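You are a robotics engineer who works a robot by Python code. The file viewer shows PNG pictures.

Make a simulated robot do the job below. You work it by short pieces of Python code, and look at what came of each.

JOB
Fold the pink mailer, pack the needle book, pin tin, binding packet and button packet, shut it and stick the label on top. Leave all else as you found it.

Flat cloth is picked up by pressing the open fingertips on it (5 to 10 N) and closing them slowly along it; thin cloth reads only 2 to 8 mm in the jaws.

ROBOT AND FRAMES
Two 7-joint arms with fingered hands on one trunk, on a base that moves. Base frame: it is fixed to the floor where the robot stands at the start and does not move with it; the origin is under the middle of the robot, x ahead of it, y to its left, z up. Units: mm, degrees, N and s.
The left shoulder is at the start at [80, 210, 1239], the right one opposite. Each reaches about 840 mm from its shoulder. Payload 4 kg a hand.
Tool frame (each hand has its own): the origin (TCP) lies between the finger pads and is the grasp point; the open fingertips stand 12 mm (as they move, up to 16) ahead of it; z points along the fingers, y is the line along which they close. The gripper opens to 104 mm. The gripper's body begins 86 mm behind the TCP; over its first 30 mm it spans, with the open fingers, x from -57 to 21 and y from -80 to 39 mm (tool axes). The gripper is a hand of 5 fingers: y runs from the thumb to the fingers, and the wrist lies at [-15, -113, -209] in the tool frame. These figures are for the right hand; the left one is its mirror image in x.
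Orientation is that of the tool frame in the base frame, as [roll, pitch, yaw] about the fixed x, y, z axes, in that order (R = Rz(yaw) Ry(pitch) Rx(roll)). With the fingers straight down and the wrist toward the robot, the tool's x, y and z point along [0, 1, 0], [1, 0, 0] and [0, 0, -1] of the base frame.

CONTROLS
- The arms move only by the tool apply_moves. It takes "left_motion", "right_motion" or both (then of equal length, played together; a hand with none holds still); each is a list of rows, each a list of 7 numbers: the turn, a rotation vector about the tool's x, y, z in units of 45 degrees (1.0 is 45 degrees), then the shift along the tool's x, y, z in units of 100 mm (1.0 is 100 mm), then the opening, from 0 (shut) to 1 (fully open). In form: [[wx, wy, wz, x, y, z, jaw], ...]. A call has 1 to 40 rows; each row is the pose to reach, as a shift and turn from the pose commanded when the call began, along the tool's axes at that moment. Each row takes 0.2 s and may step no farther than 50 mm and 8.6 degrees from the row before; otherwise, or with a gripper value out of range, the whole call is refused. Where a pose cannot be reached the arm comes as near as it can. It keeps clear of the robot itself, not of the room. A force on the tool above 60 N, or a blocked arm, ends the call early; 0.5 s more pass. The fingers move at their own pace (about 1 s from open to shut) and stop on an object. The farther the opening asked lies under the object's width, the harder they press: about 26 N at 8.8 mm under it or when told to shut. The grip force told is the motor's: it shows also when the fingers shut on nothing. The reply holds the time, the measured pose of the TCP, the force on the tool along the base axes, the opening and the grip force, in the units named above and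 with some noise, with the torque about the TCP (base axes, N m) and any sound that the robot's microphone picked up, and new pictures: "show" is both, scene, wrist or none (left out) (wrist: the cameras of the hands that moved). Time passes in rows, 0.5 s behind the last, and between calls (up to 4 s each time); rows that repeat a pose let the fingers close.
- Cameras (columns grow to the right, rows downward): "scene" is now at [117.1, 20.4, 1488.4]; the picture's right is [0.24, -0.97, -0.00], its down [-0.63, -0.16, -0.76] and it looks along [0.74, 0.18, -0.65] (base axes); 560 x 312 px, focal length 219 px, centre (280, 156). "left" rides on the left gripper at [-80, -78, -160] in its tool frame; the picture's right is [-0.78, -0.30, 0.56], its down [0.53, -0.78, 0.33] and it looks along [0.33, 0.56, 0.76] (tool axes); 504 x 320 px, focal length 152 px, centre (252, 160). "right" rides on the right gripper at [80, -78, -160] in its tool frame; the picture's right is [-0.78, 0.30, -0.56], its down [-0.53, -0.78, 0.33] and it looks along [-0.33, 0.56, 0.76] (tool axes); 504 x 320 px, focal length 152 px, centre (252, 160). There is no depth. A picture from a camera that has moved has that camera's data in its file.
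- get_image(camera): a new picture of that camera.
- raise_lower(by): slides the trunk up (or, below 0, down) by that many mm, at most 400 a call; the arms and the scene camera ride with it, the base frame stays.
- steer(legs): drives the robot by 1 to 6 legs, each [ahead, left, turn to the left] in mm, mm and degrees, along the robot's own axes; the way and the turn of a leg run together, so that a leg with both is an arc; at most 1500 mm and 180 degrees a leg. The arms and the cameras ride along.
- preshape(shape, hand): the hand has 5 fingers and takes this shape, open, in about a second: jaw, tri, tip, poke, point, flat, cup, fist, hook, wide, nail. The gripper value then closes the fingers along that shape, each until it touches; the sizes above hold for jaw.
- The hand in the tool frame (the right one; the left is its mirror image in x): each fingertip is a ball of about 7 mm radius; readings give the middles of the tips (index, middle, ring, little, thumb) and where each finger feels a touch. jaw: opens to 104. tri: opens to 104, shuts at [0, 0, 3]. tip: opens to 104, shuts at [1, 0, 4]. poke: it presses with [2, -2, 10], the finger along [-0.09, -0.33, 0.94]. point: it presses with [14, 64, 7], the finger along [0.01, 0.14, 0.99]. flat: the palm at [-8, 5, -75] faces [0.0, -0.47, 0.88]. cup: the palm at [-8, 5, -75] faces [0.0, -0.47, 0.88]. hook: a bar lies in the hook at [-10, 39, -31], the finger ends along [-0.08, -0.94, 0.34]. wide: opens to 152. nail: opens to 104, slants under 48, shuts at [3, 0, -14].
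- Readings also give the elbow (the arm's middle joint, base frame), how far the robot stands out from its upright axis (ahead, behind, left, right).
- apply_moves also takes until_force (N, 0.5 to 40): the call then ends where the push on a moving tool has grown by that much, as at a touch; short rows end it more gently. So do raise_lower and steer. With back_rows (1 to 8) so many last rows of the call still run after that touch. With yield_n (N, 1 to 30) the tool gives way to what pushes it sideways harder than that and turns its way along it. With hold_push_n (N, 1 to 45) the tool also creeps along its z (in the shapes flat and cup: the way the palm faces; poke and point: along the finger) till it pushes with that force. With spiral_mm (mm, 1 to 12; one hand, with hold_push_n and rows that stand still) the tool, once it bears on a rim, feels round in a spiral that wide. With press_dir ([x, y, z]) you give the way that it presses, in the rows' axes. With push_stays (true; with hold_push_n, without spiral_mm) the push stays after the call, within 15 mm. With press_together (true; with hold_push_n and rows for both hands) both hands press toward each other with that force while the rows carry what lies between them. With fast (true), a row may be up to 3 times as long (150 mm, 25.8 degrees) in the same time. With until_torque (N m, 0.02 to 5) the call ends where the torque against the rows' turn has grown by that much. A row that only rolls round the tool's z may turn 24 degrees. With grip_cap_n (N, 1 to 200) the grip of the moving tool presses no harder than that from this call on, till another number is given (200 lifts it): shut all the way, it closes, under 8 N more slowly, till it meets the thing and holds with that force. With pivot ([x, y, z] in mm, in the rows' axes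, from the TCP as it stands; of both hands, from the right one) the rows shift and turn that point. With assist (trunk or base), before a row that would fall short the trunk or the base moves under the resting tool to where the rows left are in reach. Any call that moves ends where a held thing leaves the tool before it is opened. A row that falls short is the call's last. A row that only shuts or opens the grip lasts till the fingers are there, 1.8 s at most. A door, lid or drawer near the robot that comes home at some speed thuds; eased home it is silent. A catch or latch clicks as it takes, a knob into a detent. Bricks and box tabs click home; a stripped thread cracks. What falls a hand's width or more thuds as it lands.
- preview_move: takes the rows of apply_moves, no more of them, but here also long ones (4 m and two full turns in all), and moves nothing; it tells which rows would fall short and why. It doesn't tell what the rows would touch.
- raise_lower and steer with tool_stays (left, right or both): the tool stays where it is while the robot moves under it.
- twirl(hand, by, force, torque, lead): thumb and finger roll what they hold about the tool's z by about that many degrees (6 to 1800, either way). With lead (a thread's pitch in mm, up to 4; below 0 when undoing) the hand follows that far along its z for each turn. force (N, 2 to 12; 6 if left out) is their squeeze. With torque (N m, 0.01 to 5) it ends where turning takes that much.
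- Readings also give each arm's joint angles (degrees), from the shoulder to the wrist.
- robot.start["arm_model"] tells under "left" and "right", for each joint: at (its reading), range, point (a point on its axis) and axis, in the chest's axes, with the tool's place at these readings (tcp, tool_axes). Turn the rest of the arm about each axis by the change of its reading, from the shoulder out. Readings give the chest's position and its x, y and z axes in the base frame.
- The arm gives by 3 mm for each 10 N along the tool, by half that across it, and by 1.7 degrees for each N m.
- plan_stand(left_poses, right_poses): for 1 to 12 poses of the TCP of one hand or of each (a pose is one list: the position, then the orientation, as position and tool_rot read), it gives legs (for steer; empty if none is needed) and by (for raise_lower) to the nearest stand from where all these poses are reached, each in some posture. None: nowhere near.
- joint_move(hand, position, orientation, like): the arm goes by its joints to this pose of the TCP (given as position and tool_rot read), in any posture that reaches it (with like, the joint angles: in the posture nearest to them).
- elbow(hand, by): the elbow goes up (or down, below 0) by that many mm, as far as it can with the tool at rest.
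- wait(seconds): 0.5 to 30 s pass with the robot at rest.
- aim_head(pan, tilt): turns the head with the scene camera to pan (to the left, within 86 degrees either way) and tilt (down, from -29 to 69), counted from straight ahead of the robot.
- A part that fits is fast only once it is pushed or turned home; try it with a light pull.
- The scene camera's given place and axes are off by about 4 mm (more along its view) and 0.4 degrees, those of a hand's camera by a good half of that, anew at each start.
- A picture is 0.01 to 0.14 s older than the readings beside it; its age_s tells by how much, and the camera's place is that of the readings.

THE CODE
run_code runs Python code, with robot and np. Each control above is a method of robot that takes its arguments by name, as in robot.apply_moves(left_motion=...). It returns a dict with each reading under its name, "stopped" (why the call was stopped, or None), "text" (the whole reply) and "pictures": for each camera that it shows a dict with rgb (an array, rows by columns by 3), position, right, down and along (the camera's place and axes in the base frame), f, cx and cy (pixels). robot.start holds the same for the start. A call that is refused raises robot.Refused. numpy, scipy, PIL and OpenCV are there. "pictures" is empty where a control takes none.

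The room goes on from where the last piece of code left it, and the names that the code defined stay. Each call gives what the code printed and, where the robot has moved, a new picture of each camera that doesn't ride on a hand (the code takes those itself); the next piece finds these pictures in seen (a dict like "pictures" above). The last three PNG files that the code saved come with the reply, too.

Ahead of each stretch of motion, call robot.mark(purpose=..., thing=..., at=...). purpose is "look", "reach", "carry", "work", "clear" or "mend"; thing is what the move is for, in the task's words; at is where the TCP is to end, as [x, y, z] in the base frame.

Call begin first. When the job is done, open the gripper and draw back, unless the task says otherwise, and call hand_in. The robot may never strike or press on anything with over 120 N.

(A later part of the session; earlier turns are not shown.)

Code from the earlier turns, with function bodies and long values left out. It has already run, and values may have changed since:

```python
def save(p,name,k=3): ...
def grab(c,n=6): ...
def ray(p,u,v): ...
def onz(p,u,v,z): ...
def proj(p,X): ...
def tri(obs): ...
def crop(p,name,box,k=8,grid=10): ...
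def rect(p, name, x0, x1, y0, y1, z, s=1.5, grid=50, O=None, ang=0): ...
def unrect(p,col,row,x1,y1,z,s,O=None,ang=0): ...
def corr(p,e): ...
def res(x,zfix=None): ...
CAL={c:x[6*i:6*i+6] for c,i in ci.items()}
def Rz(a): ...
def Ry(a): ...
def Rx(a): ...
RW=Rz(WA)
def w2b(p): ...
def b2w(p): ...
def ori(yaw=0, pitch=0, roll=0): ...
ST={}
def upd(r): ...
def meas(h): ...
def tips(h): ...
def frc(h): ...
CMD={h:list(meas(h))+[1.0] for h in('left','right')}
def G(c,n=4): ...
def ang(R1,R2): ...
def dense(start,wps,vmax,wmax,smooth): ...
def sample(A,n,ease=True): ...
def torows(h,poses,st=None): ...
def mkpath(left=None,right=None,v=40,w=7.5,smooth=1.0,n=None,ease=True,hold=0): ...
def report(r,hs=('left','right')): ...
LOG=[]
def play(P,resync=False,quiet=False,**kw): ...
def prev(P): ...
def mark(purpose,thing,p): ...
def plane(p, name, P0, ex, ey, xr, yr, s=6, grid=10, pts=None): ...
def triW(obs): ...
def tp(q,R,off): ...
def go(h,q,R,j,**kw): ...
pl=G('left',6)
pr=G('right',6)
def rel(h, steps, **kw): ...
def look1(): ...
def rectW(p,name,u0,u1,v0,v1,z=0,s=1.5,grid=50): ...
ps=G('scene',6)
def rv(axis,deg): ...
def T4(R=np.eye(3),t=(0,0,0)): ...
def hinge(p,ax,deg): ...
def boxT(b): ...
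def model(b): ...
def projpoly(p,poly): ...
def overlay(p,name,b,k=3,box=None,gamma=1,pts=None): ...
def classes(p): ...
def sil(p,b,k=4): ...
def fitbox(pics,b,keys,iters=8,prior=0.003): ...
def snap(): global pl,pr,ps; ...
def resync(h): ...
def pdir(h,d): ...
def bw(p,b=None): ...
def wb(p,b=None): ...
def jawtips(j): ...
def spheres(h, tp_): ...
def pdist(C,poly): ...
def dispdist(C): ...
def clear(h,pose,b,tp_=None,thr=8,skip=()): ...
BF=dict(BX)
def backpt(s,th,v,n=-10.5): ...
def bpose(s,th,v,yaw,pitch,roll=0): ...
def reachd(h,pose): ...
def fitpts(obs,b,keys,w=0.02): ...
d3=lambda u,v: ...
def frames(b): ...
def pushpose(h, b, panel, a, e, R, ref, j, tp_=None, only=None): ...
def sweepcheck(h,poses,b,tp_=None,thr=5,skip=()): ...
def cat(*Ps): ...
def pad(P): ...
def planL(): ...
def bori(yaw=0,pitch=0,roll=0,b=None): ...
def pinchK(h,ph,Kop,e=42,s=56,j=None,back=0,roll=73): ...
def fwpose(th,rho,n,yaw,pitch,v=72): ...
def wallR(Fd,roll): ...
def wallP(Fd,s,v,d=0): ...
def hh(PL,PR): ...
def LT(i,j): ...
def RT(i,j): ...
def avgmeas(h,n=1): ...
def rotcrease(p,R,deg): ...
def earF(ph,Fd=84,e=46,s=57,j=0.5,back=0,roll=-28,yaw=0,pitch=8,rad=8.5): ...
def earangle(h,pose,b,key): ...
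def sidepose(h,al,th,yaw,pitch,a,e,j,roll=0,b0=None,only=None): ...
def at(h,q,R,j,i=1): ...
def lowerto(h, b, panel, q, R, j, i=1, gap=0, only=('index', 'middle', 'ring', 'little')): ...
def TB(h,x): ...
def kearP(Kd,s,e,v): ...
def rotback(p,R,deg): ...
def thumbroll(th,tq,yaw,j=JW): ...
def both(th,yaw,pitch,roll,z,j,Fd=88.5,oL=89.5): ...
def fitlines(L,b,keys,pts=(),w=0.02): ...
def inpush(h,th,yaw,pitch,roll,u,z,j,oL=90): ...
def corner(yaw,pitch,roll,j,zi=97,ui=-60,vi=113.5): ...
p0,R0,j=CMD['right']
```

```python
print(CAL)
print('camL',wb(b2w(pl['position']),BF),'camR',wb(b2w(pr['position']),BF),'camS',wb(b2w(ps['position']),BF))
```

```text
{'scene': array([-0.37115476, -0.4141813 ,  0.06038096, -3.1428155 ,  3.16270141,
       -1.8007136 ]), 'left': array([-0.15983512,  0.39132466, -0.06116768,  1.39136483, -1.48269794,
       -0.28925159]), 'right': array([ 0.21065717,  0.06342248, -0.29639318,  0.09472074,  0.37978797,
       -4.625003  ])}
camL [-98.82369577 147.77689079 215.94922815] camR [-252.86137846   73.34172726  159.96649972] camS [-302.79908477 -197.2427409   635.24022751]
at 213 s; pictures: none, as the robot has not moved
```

```python
def TT(obs):
    X,e=tri(obs); return wb(b2w(X),BF).round(1),e
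def L_(x,y): return (pl,200+x/14,110+y/14)
def R_(x,y): return (pr,215+x/14,150+y/14)
print('front wall top corner',TT([L_(1095,325),R_(295,430)]))
print('outer wall top front',TT([L_(1020,430),R_(272,385)]))
print('outer wall foot front',TT([L_(1185,460),R_(165,1060)]))
print('spine inner front',TT([L_(905,378),R_(370,350)]))
print('spine outer front',TT([L_(955,450),R_(285,385)]))
print('thumb tip', TB('right',(meas('right')[0],meas('right')[1],0.22)))
print([wb(t,BF).round(1) for t in tips('right')]); print([wb(t,BF).round(1) for t in tips('left')])
B1=dict(BF,F=83.5,K=91,eFL=90,eKL=90,oL=90,sL=90,iL=90,eKR=75)
overlay(pl,'l.png',B1,k=14,box=(200,110,300,190),gamma=0.7)
overlay(pr,'r.png',B1,k=14,box=(215,150,305,235),gamma=0.6)
overlay(ps,'s.png',B1,k=6,box=(235,125,405,312),gamma=0.7)
```

```text
front wall top corner (array([-81.2, 121. ,  77. ]), [array([0.1, 0.1]), array([0.1, 0. ])])
outer wall top front (array([-74.1, 125.2,  77.6]), [array([0.9, 0.6]), array([ 0.8, -0. ])])
outer wall foot front (array([-72.4, 122.9,  -1. ]), [array([0.3, 0.2]), array([0.3, 0. ])])
spine inner front (array([-69.8, 118.4,  82. ]), [array([0.3, 0.2]), array([ 0.2, -0. ])])
spine outer front (array([-69.7, 124.5,  76.4]), [array([1.5, 1.1]), array([ 1.3, -0.1])])
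thumb tip [[-62.68986743 110.37035453  80.87983703]
 [-55.79097925  96.69129514  73.50518611]
 [-50.69509747  81.21747179  69.67358335]
 [-50.90693478  61.18130008  72.4391842 ]
 [-89.85206984 103.63731955  55.2744743 ]]
[array([-56.8, 112.6,  85.4]), array([-55.1,  96.8,  73.3]), array([-51.5,  82. ,  69.1]), array([-49.1,  61.8,  71.7]), array([-89.2, 103.8,  55. ])]
[array([-17.8, 108.1,  11.6]), array([ -0.6, 105. ,   9.8]), array([ 15.4, 103.7,  13.2]), array([ 27.6, 109.5,  32.2]), array([-17.3, 209.7,  65.8])]
at 213 s; pictures: l.png, r.png, s.png
```

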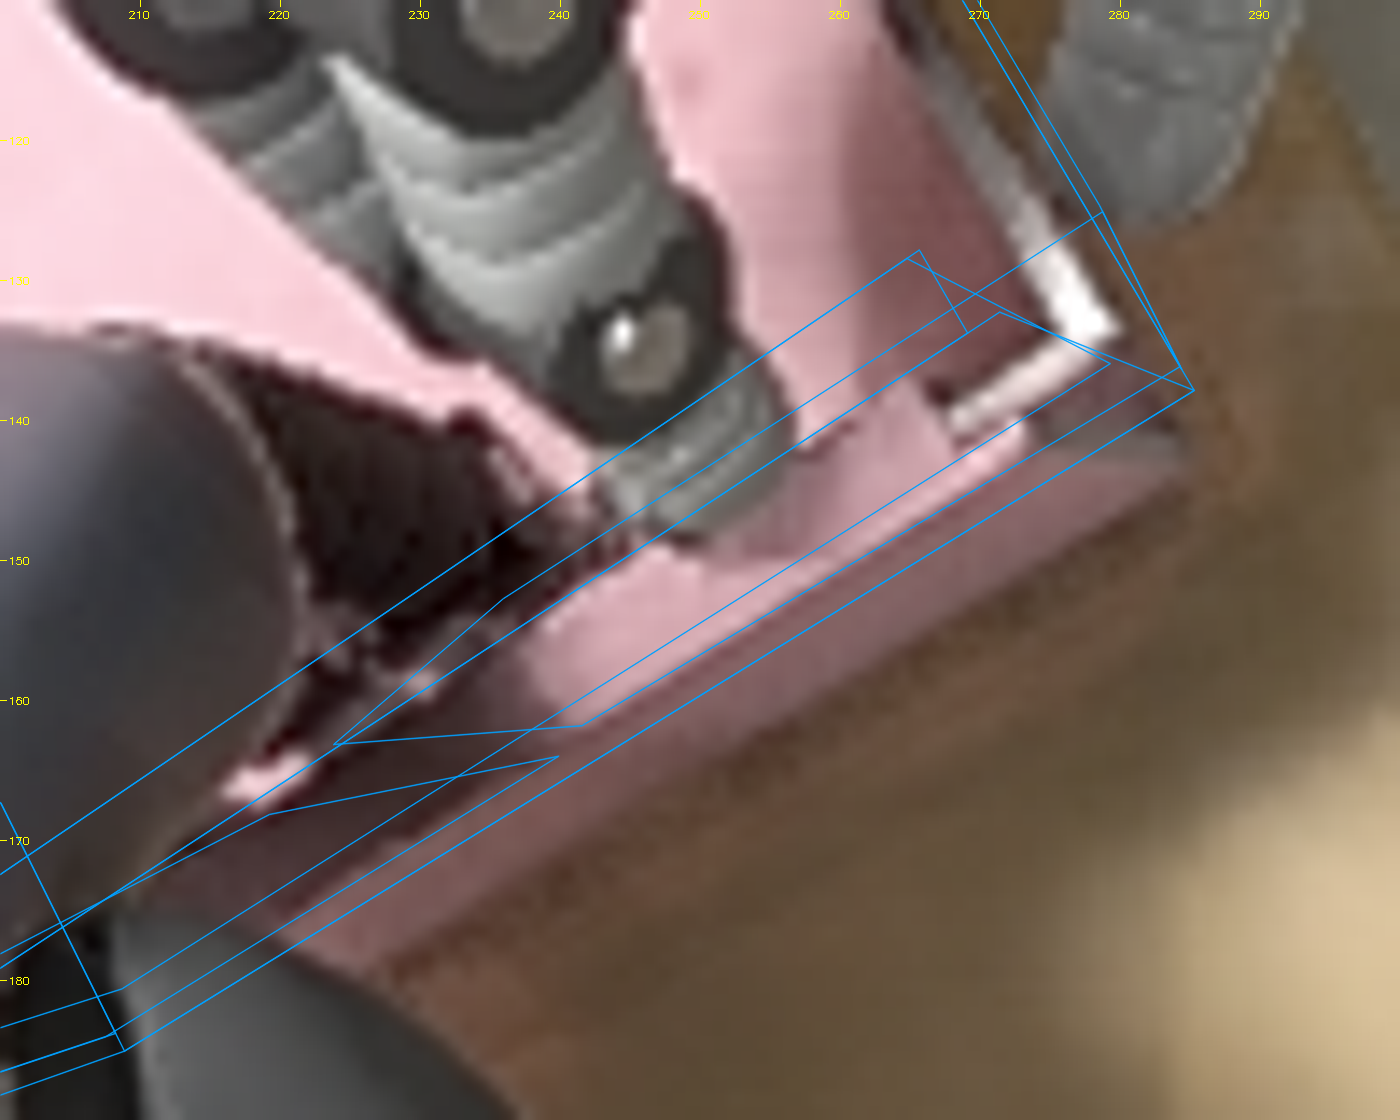

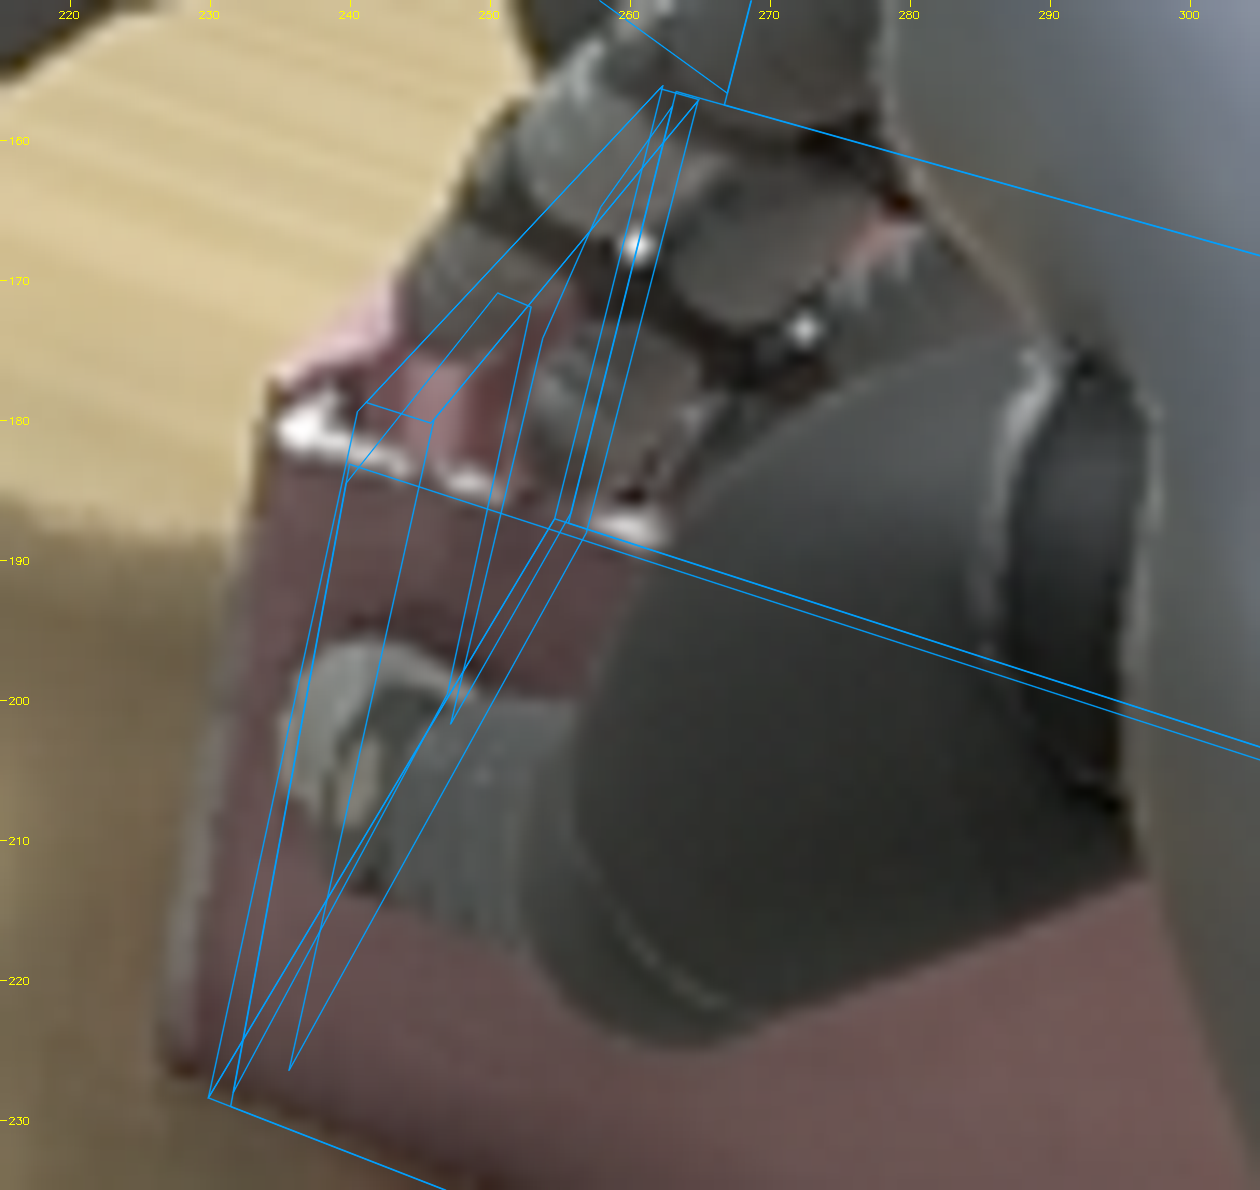

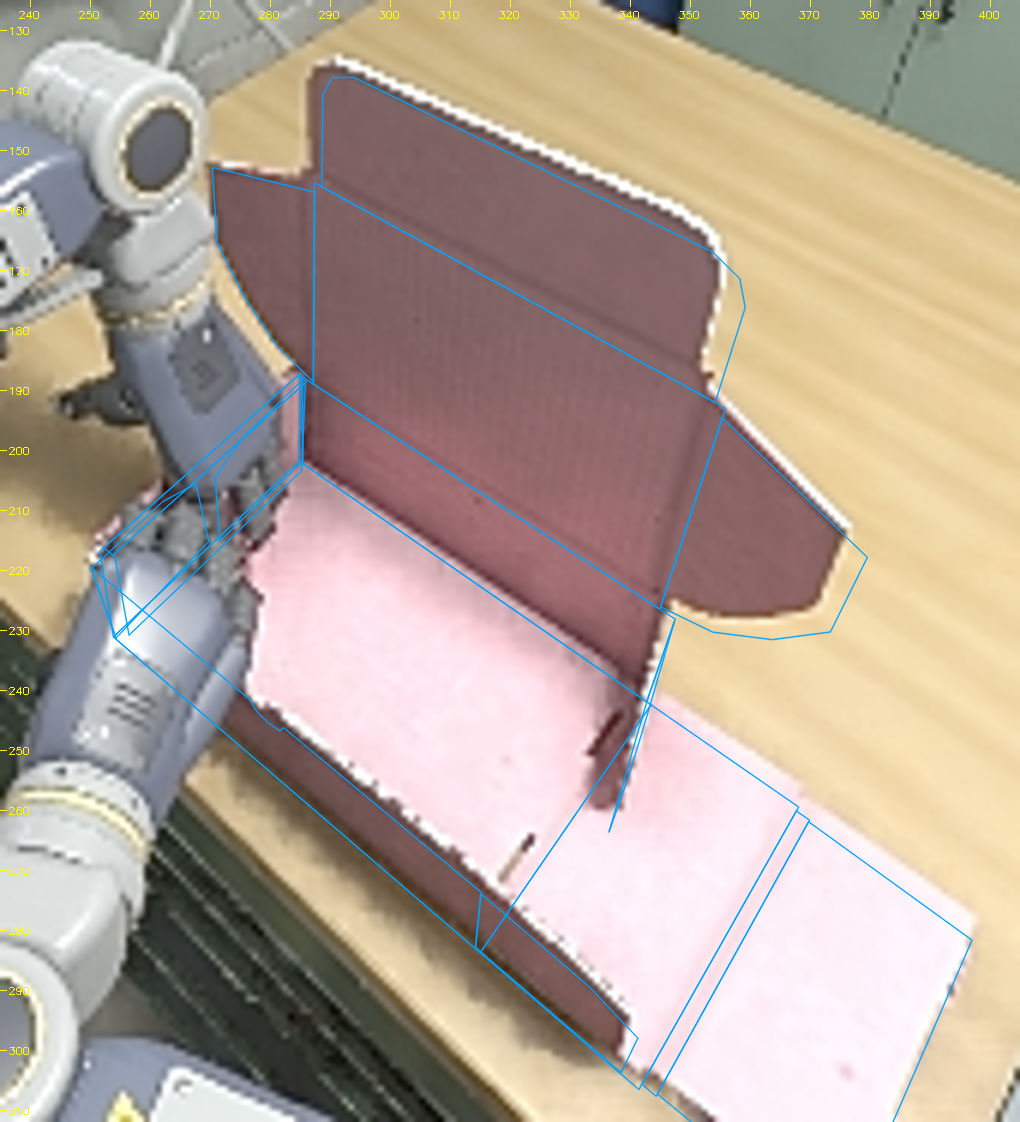

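```python
r=robot.get_image(camera='left'); print(r.keys()); print(r['text'][:600])
```

```text
dict_keys(['stopped', 'text', 'taken', 'pictures'])
taken
at 213 s; pictures: none, as the robot has not moved
```

```python
def camPose(h,p):
    # tool pose from the (averaged, uncorrected) hand-camera pose
    M=np.array([p['right'],p['down'],p['along']]).T
    sg=-1 if h=='left' else 1
    Mt=np.array([[-0.78,0.30*sg,-0.56*sg],[-0.53*sg,-0.78,0.33],[-0.33*sg,0.56,0.76]]).T
    u,s,vt=np.linalg.svd(M@Mt.T); R=u@vt
    return b2w(np.array(p['position'])-R@np.array([80*sg,-78,-160.])),RW.T@R
for h in('left','right'):
    p,R=camPose(h,grab(h,8)); print(h,p.round(1),meas(h)[0].round(1),ang(R,meas(h)[1]))
def S_(x,y): return (235+x/6,125+y/6)
obs=[(pl,'front',2,L_(1085,325)[1:]),(pr,'front',2,R_(300,432)[1:]),
     (pl,'oL',3,L_(1020,430)[1:]),(pr,'oL',3,R_(274,385)[1:]),(pl,'oL',0,L_(1180,450)[1:]),(pr,'oL',0,R_(175,1055)[1:]),
     (ps,'iR',2,S_(978,917)),(ps,'dR',2,S_(850,530)),(ps,'dL',2,S_(213,163)),(ps,'lid',1,S_(717,386)),(ps,'lid',2,S_(306,172)),(ps,'oR',1,S_(657,696)),(ps,'bottom',2,S_(302,462))]
B2=fitpts(obs,B1,['u','v','a','F','K','oL','lid','dR','dL'])
overlay(ps,'s.png',B2,k=6,box=(235,125,405,312),gamma=0.7)
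overlay(pl,'l.png',B2,k=5,box=(80,0,320,200),gamma=0.7)
overlay(pr,'r.png',B2,k=5,box=(200,30,460,280),gamma=0.7)
for h in('left','right'):
    p,R=meas(h); print(h,[wb(t,B2).round(1) for t in tips(h)], [None if t is None or isinstance(t,str) else wb(p+R@np.array(t),B2).round(1) for t in ST[h+'_touch']])
```

```text
left [-64.5 189.4  41.2] [-65.5 188.4  41.3] 0.13452538736726163
right [-143.9  170.7   72.5] [-144.1  169.5   70.7] 0.4180755610396341
{'u': -115.6, 'v': 47.2, 'a': -26.2, 'F': 84.4, 'K': 83.2, 'oL': 88.3, 'lid': 10.8, 'dR': 7.5, 'dL': 1.4} res [-0.1 -0.9  0.7 -0.4 -0.1  0.6  1.2 -0.7  1.   0.3 -0.3  0.3 -2.8  0.
  1.1  0.9 -0.6 -0.8  0.2  0.6  0.9 -0.1 -2.2 -1.2 -1.4 -1.7]
left [array([-21. , 102.1,  11.6]), array([-3.8, 98.9,  9.8]), array([12.1, 97.4, 13.2]), array([ 24.4, 103.2,  32.2]), array([-19.6, 203.7,  65.8])] [array([-20.9, 106.1,  12.1]), array([ -6.5, 100.3,   2.2]), None, array([ 24.9, 107.8,  31.9]), None]
right [array([-60. , 107. ,  85.4]), array([-58.4,  91.1,  73.3]), array([-54.9,  76.3,  69.1]), array([-52.7,  56.1,  71.7]), array([-92.5,  98.5,  55. ])] [array([-54.7, 112.6,  82.3]), None, None, None, None]
at 213 s; pictures: s.png, l.png, r.png
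```

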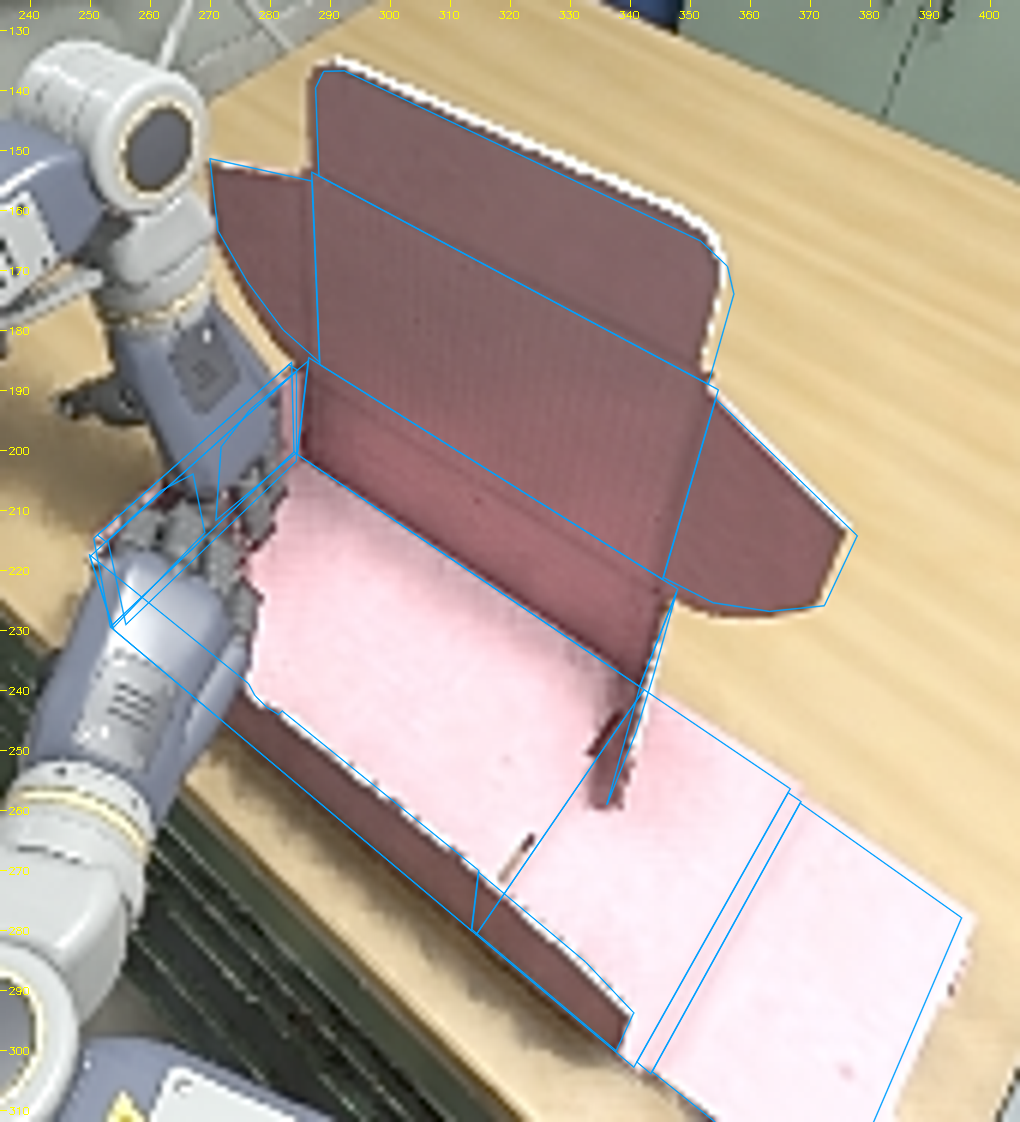

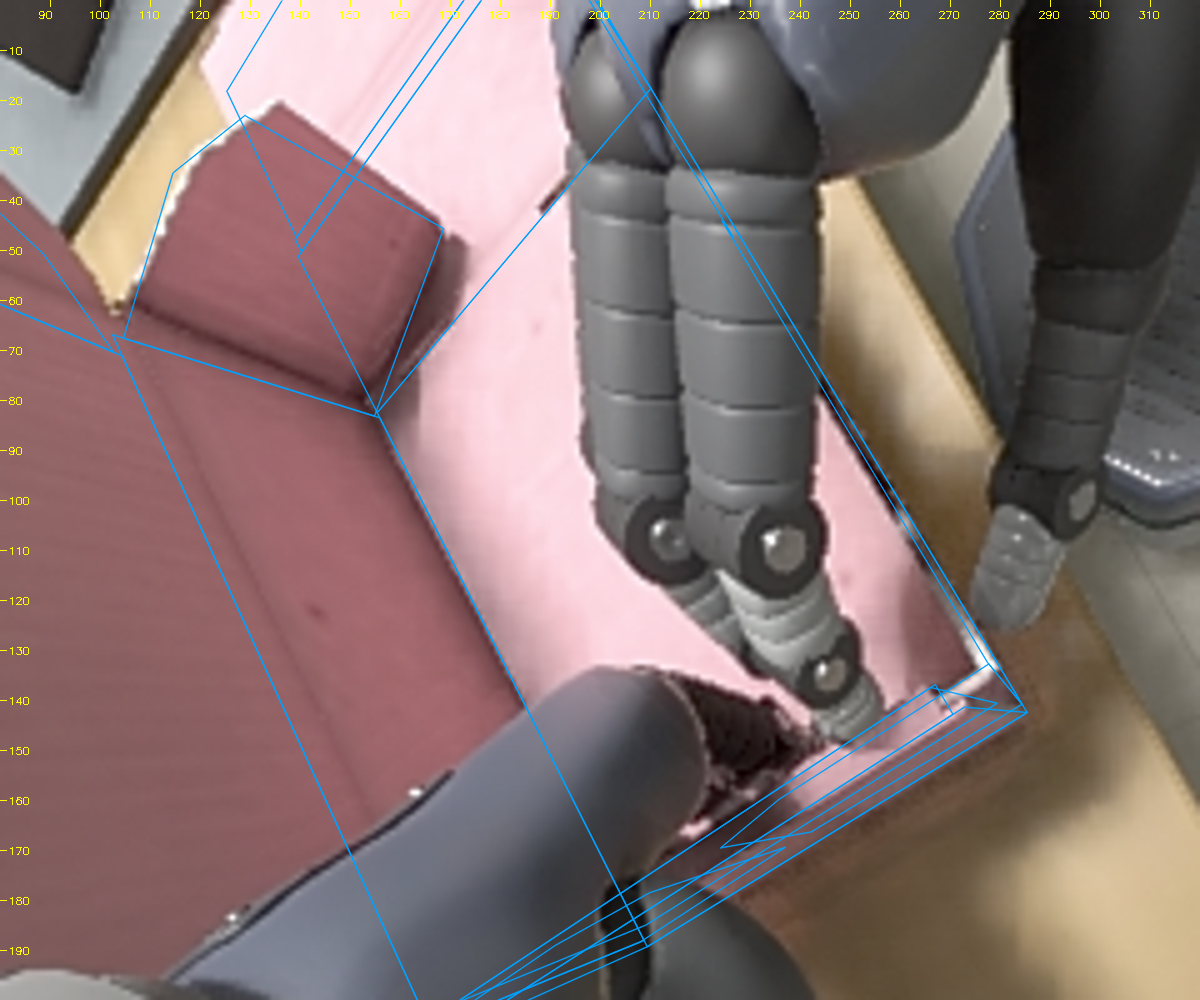

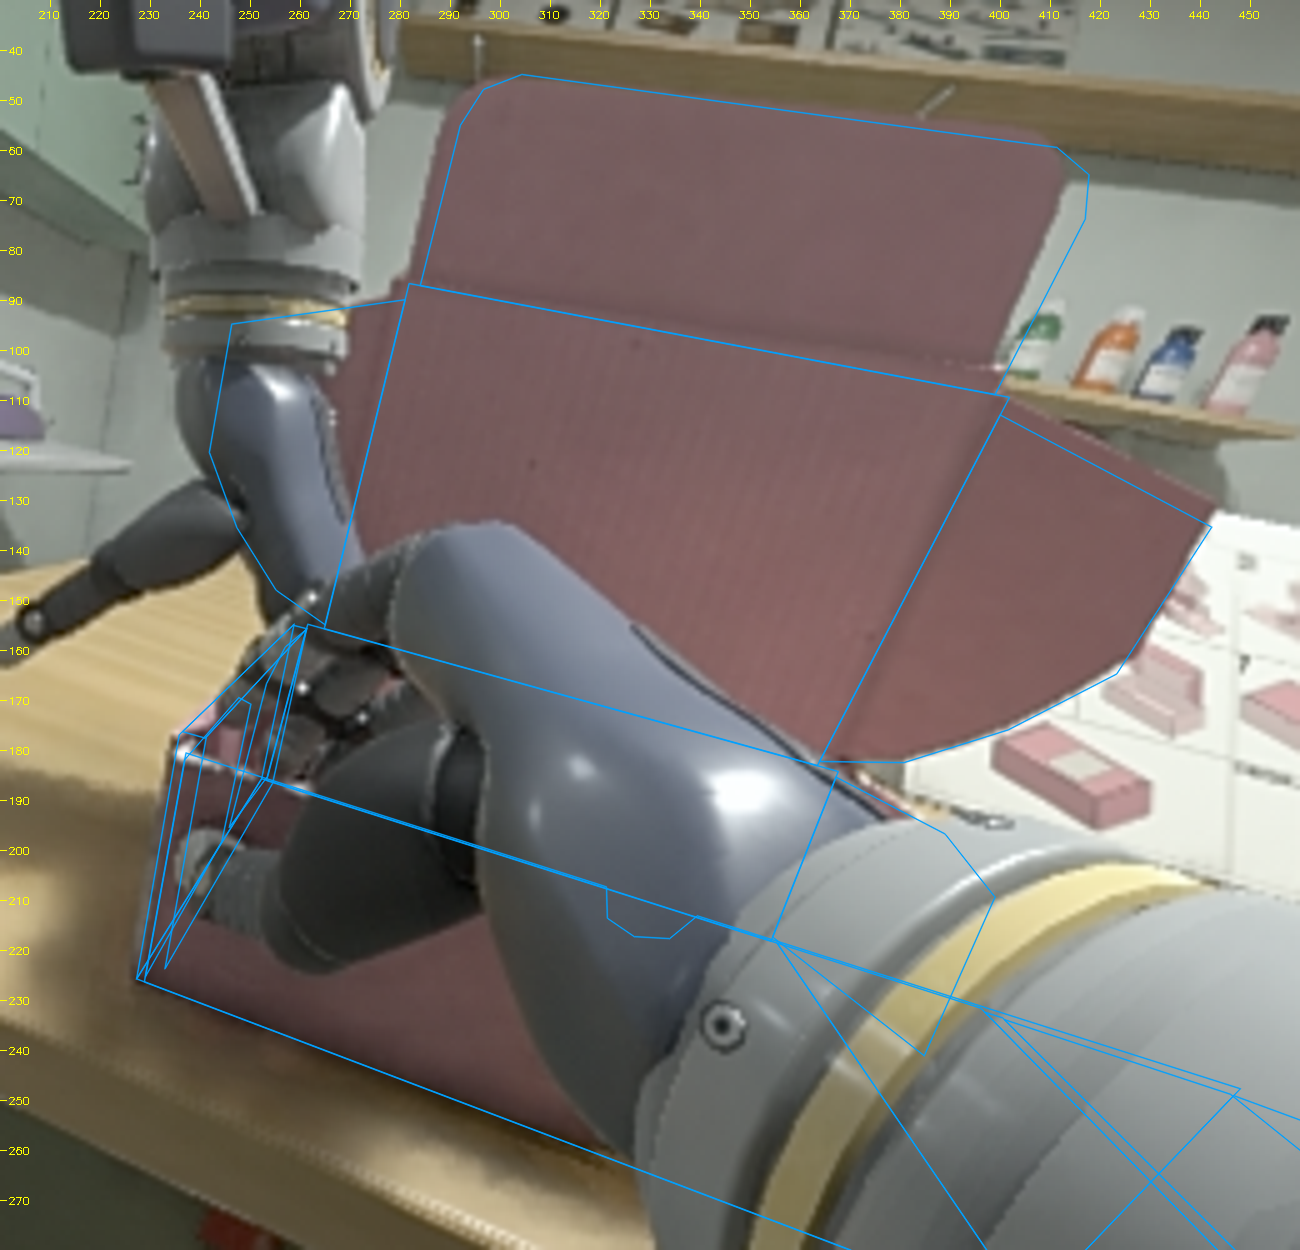

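```python
B2=fitpts(obs+[(pl,'back',1,(80+130/5,305/5)),(pl,'bottom',1,(80+372/5,402/5))],dict(B2,lid=0,K=90),['u','v','a','F','K','oL','dR','dL'])
BF.update(u=B2['u'],v=B2['v'],a=B2['a'])
BS=dict(B2,sL=65,iL=112,eKR=78)
p,R,j=CMD['right']; print(wb(p,BF),wb(meas('right')[0],BF))
Rb=Rz(BF['a'])
tgt=p+Rb@np.array([-3,1.5,22.])
mark('work','pink mailer',tgt)
P={'right':[[p+Rb@np.array([0,0,9.]),R,j],[p+Rb@np.array([-1.5,1,18.]),R,j],[tgt,R,0.15],[tgt,R,0.15]]}
r=play(P); resync('right'); print(TB('right',CMD['right']).round(1))
```

```text
{'u': -116.1, 'v': 47.1, 'a': -26.4, 'F': 84.4, 'K': 90.6, 'oL': 88.3, 'dR': 4.6, 'dL': -0.7} res [-0.1 -0.9  0.7 -0.3 -0.1  0.6  1.2 -0.6  1.   0.2 -0.2  0.3 -2.8  0.6
  1.6  0.9 -0.5 -0.9  0.1  0.9  0.7  0.  -2.2 -0.8 -1.3 -1.6 -0.9 -0.
  1.1  1.5]
[-76.8435176  100.03409926  62.12574826] [-79.51218177  97.2499443   69.2       ]
t 214.8 stopped: None
  left p [-64.9 191.   40.8] err [2.6 4.  8. ] aerr 1.2 F [ 1.7  0.2 17.7] T [-0.92  0.14  0.11] w 101.0 g 0.1 q [ 32.  60. -68.  70.  64. -96. -85.] elb [-304.  347.  231.]
  right p [-143.3  172.1   69.8] err [ -0.9  -1.4 -15.8] aerr 3.9 F [-4.5  1.  -2.8] T [ 0.01  0.04 -0.02] w 14.3 g 6.6 q [-38.  27. -48.  72. -58. -81. 111.] elb [-397. -161.  115.]
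  > left_still pressing with: 18
  > left_touch: [[-5.3, 47.7, 5.9], [8.6, 62.8, 10.9], -, -, -]
  > right_touch: [[7.0, 4.5, 2.2], -, -, -, [-0.3, -5.0, 3.2]]
  > right joints allow a turn about the tool's z of: [90.0, -140.0]
[[-68.3 107.7  78. ]
 [-61.5  93.9  70.6]
 [-56.6  78.5  66.8]
 [-56.3  58.7  69.5]
 [-90.  101.3  56.9]]
at 215 s; pictures: scene
```

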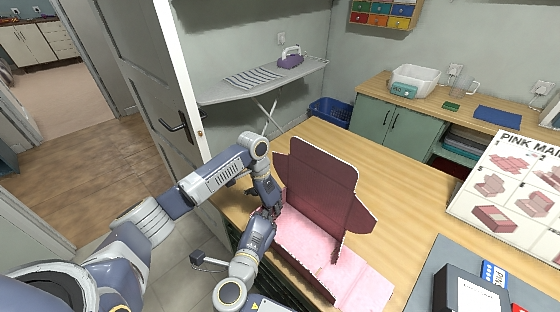

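```python
def state(hs=('left','right'),b=None):
    for h in hs:
        p,R=meas(h); b_=b or BF
        print(h,'tips',[wb(t,b_).round(1).tolist() for t in tips(h)],'\n   touch',[None if t is None or isinstance(t,str) else wb(p+R@np.array(t),b_).round(1).tolist() for t in ST[h+'_touch']],'Fbox',(Rz(b_['a']).T@frc(h)).round(1))
state()
snap()
overlay(pl,'l.png',None,k=14,box=(200,110,300,190),gamma=0.7)
overlay(pr,'r.png',None,k=14,box=(215,150,305,235),gamma=0.6)
```

```text
left tips [[-20.7, 106.1, 11.6], [-6.5, 99.5, 8.8], [11.2, 100.2, 12.8], [27.3, 95.3, 31.4], [-20.0, 206.8, 65.0]] 
   touch [[-21.6, 111.7, 12.5], [-7.2, 101.0, 1.3], None, None, None] Fbox [ 1.4  0.9 17.7]
right tips [[-74.6, 105.2, 73.5], [-66.0, 91.8, 69.1], [-61.7, 77.1, 62.2], [-60.4, 57.6, 66.4], [-89.0, 101.2, 62.6]] 
   touch [[-77.9, 107.2, 72.3], None, None, None, [-82.4, 101.1, 63.0]] Fbox [-4.5 -1.1 -2.8]
at 215 s; pictures: l.png, r.png
```

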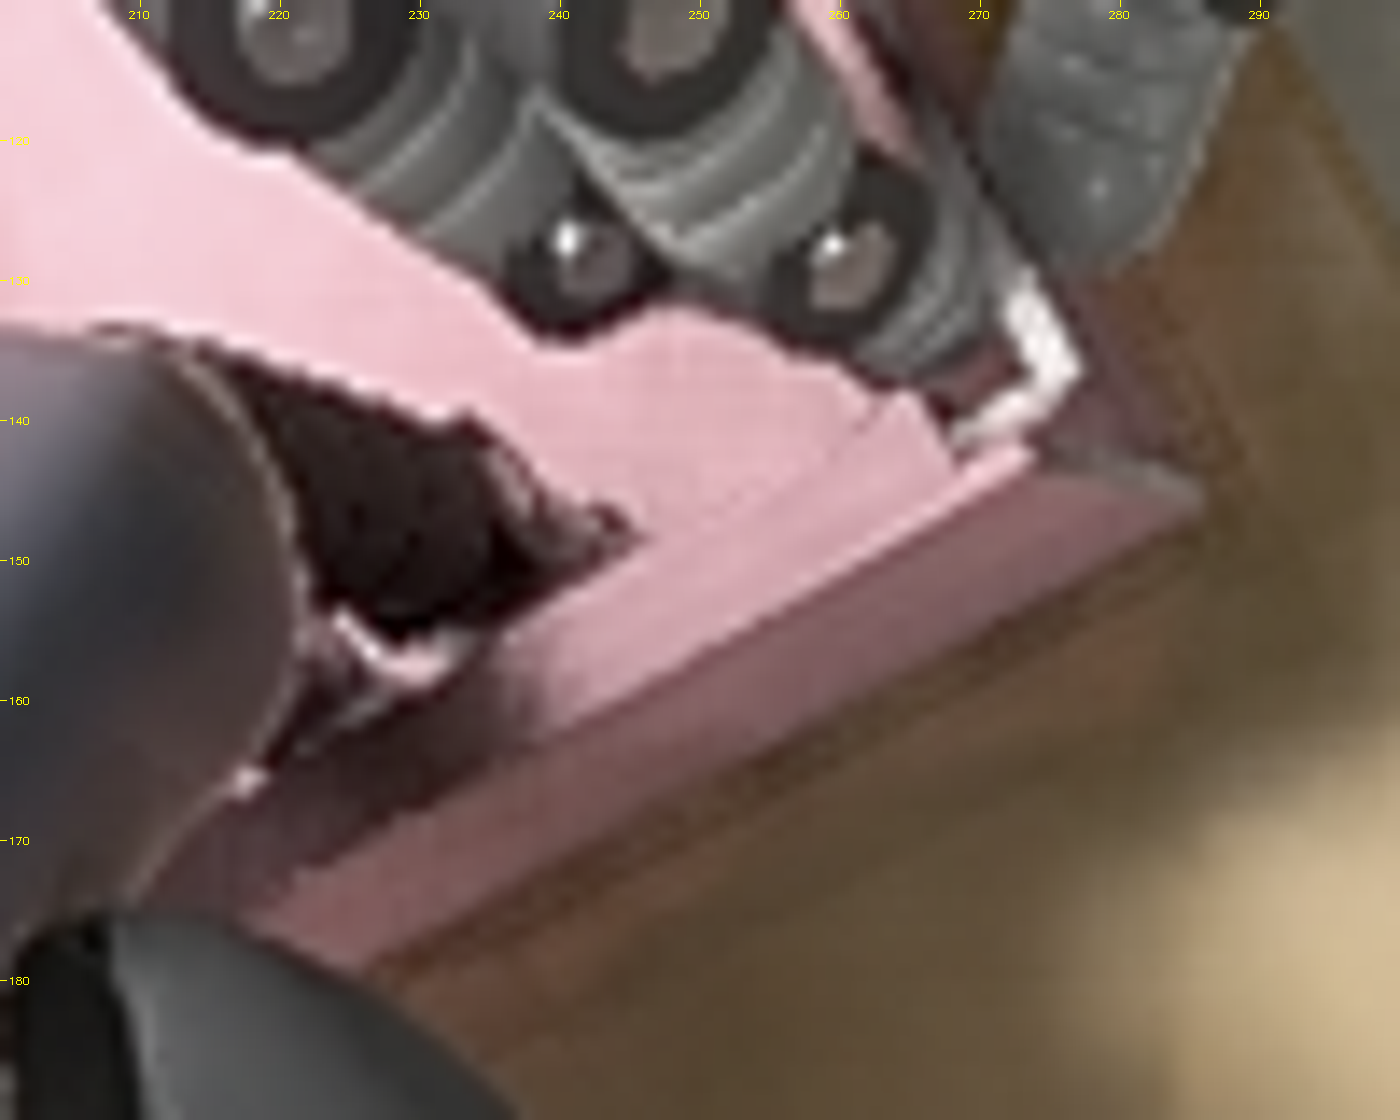

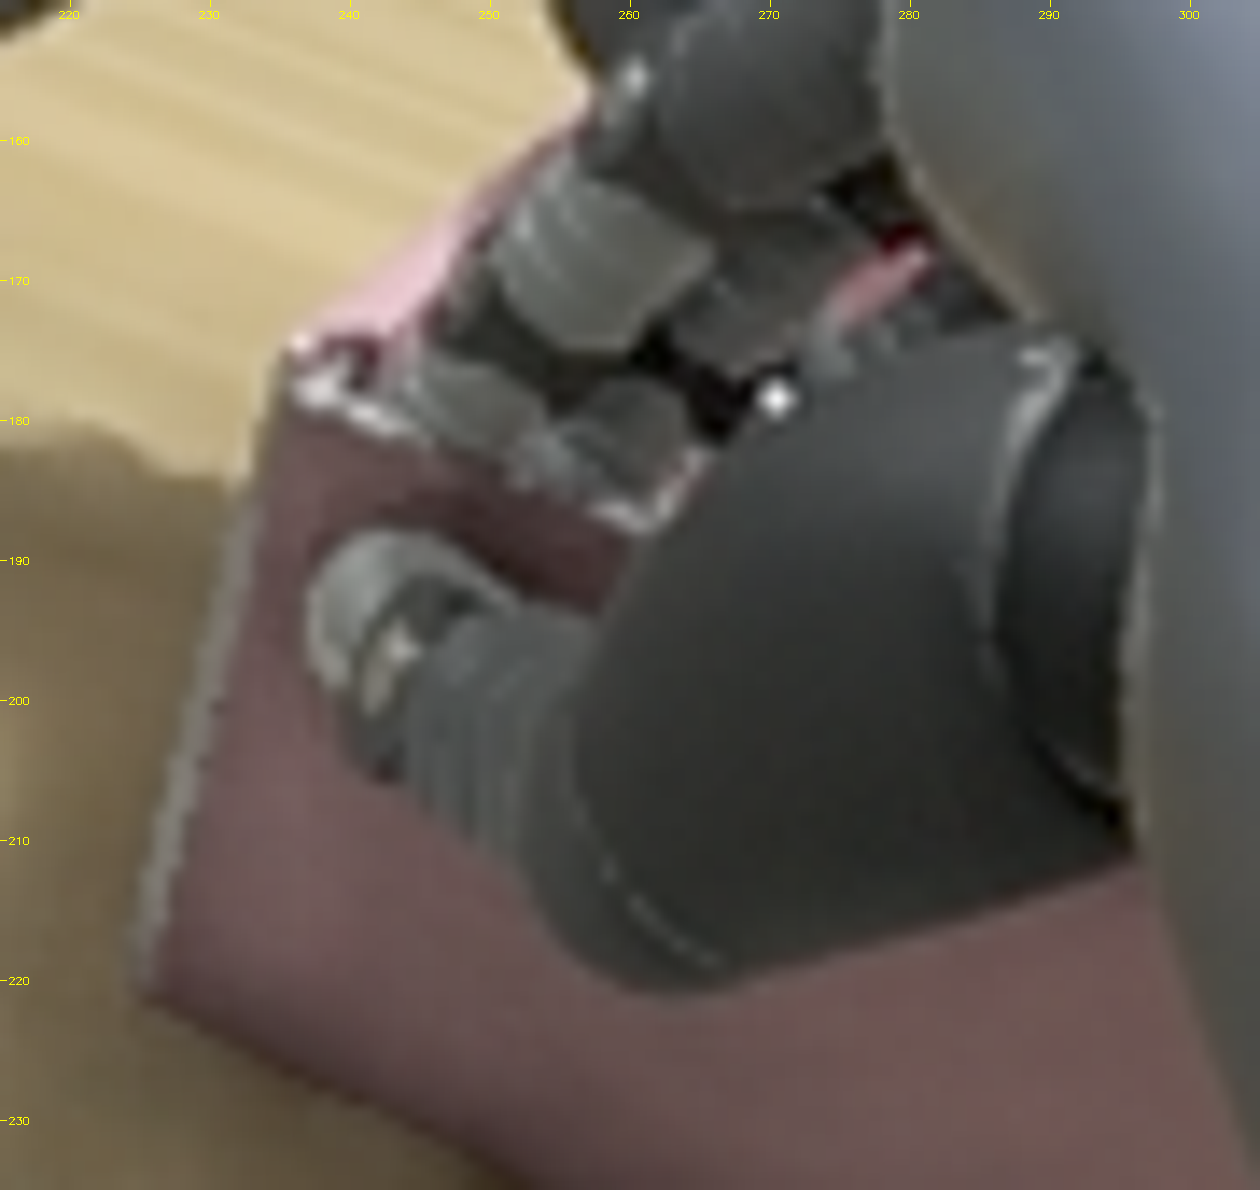

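```python
print('front wall top corner',TT([L_(1055,365),R_(305,392)]))
print('outer wall top front',TT([L_(1028,452),R_(285,345)]))
print('outer wall foot front',TT([L_(1203,497),R_(138,990)]))
print('spine inner front',TT([L_(912,392),R_(385,328)]))
overlay(pr,'r.png',None,k=40,box=(228,160,258,190),gamma=0.6)
overlay(ps,'s.png',BS,k=6,box=(235,125,405,312),gamma=0.7)
```

```text
front wall top corner (array([-83. , 119.5,  78. ]), [array([0.9, 0.6]), array([ 0.8, -0. ])])
outer wall top front (array([-78.8, 123.6,  79.6]), [array([0.8, 0.6]), array([ 0.7, -0. ])])
outer wall foot front (array([-77.7, 123.4,   1.4]), [array([0.3, 0.2]), array([ 0.3, -0. ])])
spine inner front (array([-74.6, 116.2,  82.6]), [array([0.4, 0.3]), array([ 0.3, -0. ])])
at 215 s; pictures: r.png, s.png
```

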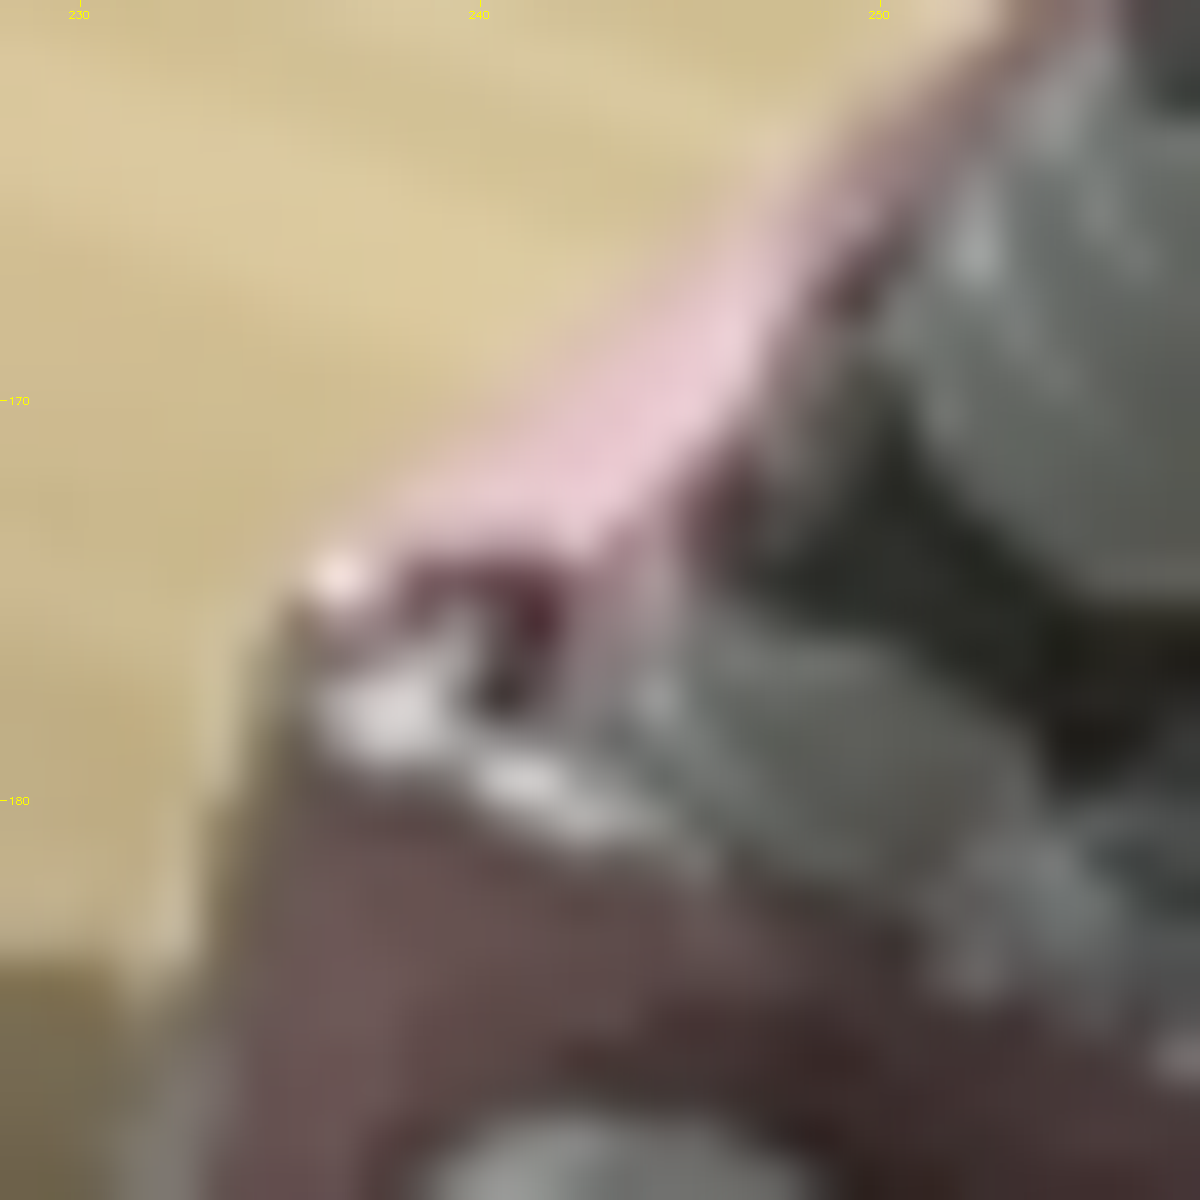

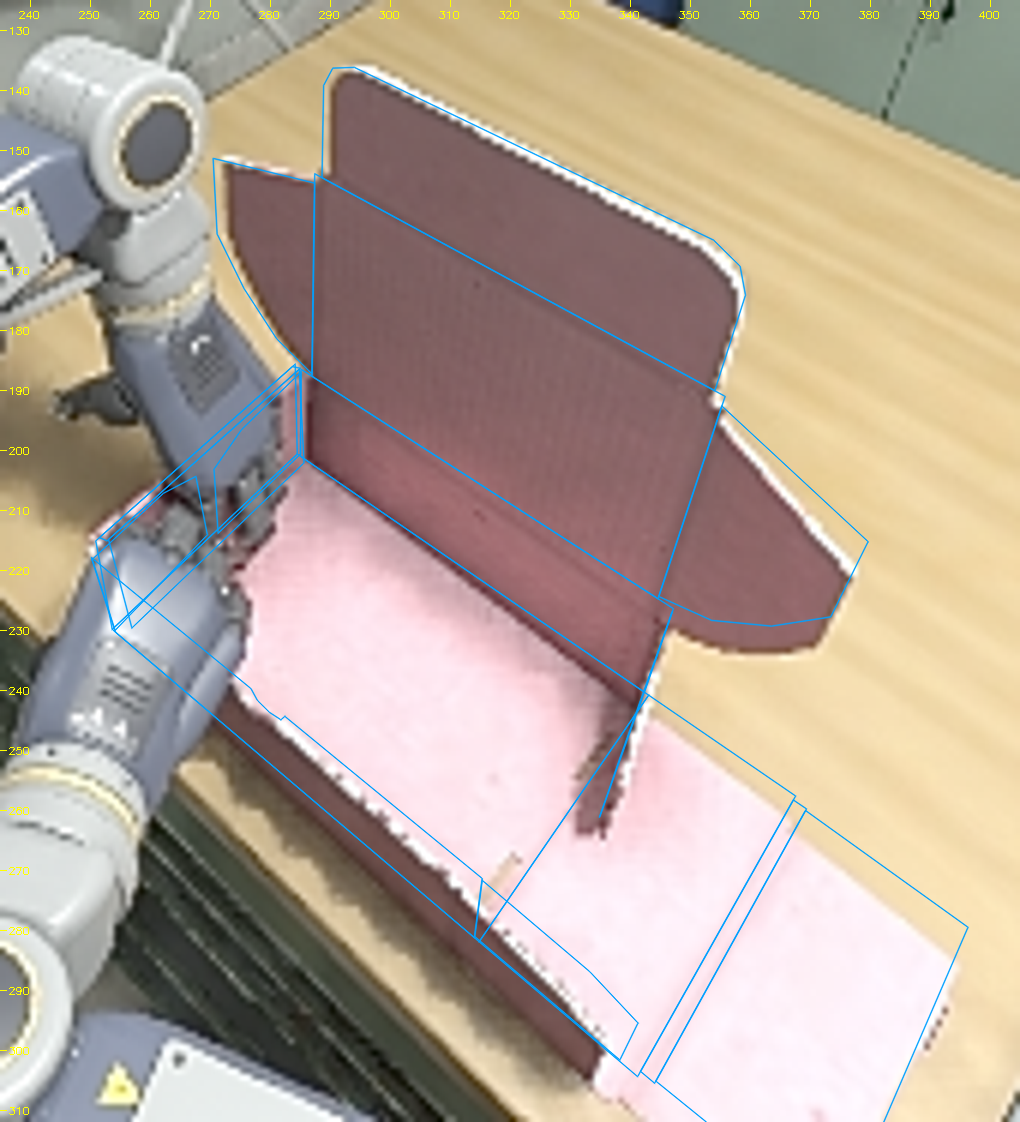

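```python
obs=[(pl,'front',2,L_(1050,362)[1:]),(pr,'front',2,R_(308,392)[1:]),
     (pl,'oL',3,L_(1028,452)[1:]),(pr,'oL',3,R_(285,345)[1:]),(pl,'oL',0,L_(1198,487)[1:]),(pr,'oL',0,R_(148,985)[1:]),
     (ps,'iR',2,S_(955,962)),(ps,'dR',2,S_(853,574)),(ps,'dL',2,S_(226,160)),(ps,'oR',1,S_(652,720)),(ps,'bottom',2,S_(308,462))]
B2=fitpts(obs,dict(B2,lid=0,K=90),['u','v','a','F','K','oL','dR','dL'])
BF.update(u=B2['u'],v=B2['v'],a=B2['a']); BS=dict(B2,sL=75,iL=102,eKR=78); Rb=Rz(BF['a'])
state()
p,R=meas('right'); CMD['right']=[p-0.5*frc('right'),R,0.15]
p=CMD['right'][0]
tgt=p+Rb@np.array([3.5,0,-6.])
mark('work','pink mailer',tgt)
r=play({'right':[[p,R,0.0],[p+Rb@np.array([2,0,-3.]),R,0],[tgt,R,0]]},grip_cap_n=16)
state()
```

```text
{'u': -121.9, 'v': 50.8, 'a': -29.1, 'F': 86.5, 'K': 90.7, 'oL': 88.5, 'dR': 6.7, 'dL': -4.1} res [ 0.6  0.7  1.   0.1 -0.1  1.   1.   0.5  0.1 -0.3  0.7  1.7  0.3  0.9
  0.1  0.1 -0.4 -0.7 -1.9 -0.8 -1.5 -0.8]
left tips [[-18.8, 104.5, 11.6], [-4.3, 98.6, 8.8], [13.3, 100.1, 12.8], [29.7, 96.0, 31.4], [-22.8, 205.1, 65.0]] 
   touch [[-20.0, 110.0, 12.5], [-5.0, 100.1, 1.3], None, None, None] Fbox [ 1.4  1.  17.7]
right tips [[-72.6, 101.1, 73.5], [-63.4, 88.1, 69.1], [-58.4, 73.7, 62.2], [-56.2, 54.2, 66.4], [-86.8, 96.5, 62.6]] 
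   touch [[-76.0, 102.9, 72.3], None, None, None, [-80.2, 96.6, 63.0]] Fbox [-4.4 -1.3 -2.8]
t 215.7 stopped: None
  left p [-65.4 189.9  40.7] err [2.1 2.8 7.9] aerr 1.1 F [ 1.6 -1.5 17.6] T [-0.83  0.17  0.1 ] w 101.2 g 0.0 q [ 32.  60. -68.  69.  64. -96. -85.] elb [-300.  346.  228.]
  right p [-142.5  171.1   69.6] err [-4.5  1.2  4.4] aerr 0.6 F [-8.8 -0.5  5.2] T [ 0.08  0.05 -0.03] w 11.1 g 16.0 q [-37.  27. -48.  72. -59. -81. 112.] elb [-398. -165.  115.]
  > left_still pressing with: 18
  > left_touch: [[-5.5, 46.4, 7.2], [8.6, 61.5, 12.4], -, -, -]
  > right_touch: [[8.9, 3.9, 2.8], -, -, -, [2.0, -3.9, 2.9]]
  > right joints allow a turn about the tool's z of: [90.0, -150.0]
left tips [[-21.2, 105.2, 12.2], [-2.1, 99.9, 8.8], [13.3, 98.7, 12.7], [29.7, 94.6, 31.4], [-22.6, 203.9, 64.8]] 
   touch [[-20.3, 110.4, 11.9], [-5.2, 100.5, 0.6], None, None, None] Fbox [ 2.1 -0.5 17.6]
right tips [[-73.3, 101.5, 73.2], [-65.0, 87.2, 67.7], [-58.9, 72.9, 61.3], [-58.0, 54.8, 64.9], [-85.1, 97.7, 62.4]] 
   touch [[-75.8, 104.2, 72.2], None, None, None, [-79.1, 97.9, 64.6]] Fbox [-7.4 -4.7  5.2]
at 216 s; pictures: scene
```

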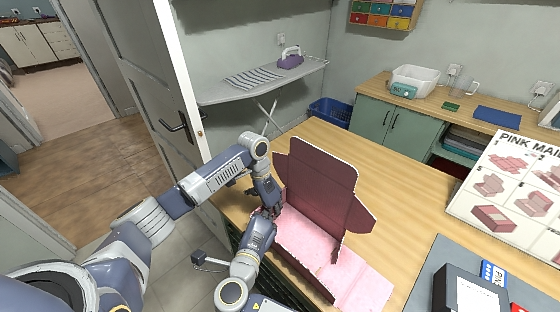

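```python
BS=dict(BS,F=87,oL=89)
for zt,pit,u0 in[(24,0,0),(30,0,0),(24,-8,0),(24,8,0),(30,8,2)]:
    R=bori(-90,pit)
    for j in(0.25,0.06):
        x=(bw([u0,113.5,zt],BF),R,j); print(zt,pit,j,clear('left',x,BS,thr=6),TB('left',x)[[0,1,2,3,4]].round().tolist())
    hh([x],[CMD['right']]); print(reachd('left',x[0],x[1]) if True else '')
```

```text
24 0 0.25 {} [[-6.0, 94.0, 20.0], [11.0, 94.0, 20.0], [27.0, 92.0, 24.0], [42.0, 92.0, 38.0], [-0.0, 134.0, 21.0]]
24 0 0.06 {'indextip>eFL': 3, 'thumbtip>eFL': 1, 'middletip>eKL': 3, 'ringtip>eKL': 4, 'littletip>eKL': 6, 'thumbtip>eKL': 1, 'indextip>oL': 6, 'middletip>oL': 6, 'thumbtip>oL': -3, 'indextip>iL': -4, 'middletip>iL': -3, 'ringtip>iL': -2, 'littletip>iL': 0} [[-6.0, 103.0, 20.0], [11.0, 103.0, 20.0], [27.0, 102.0, 24.0], [42.0, 101.0, 36.0], [0.0, 125.0, 21.0]]
hand to hand (29, 0, 'index', 'ring')
Traceback (most recent call last):
  File "code117", line 7, in <module>
    hh([x],[CMD['right']]); print(reachd('left',x[0],x[1]) if True else '')
                                  ~~~~~~^^^^^^^^^^^^^^^^^^
TypeError: reachd() takes 2 positional arguments but 3 were given
at 216 s; pictures: none, as the robot has not moved
```

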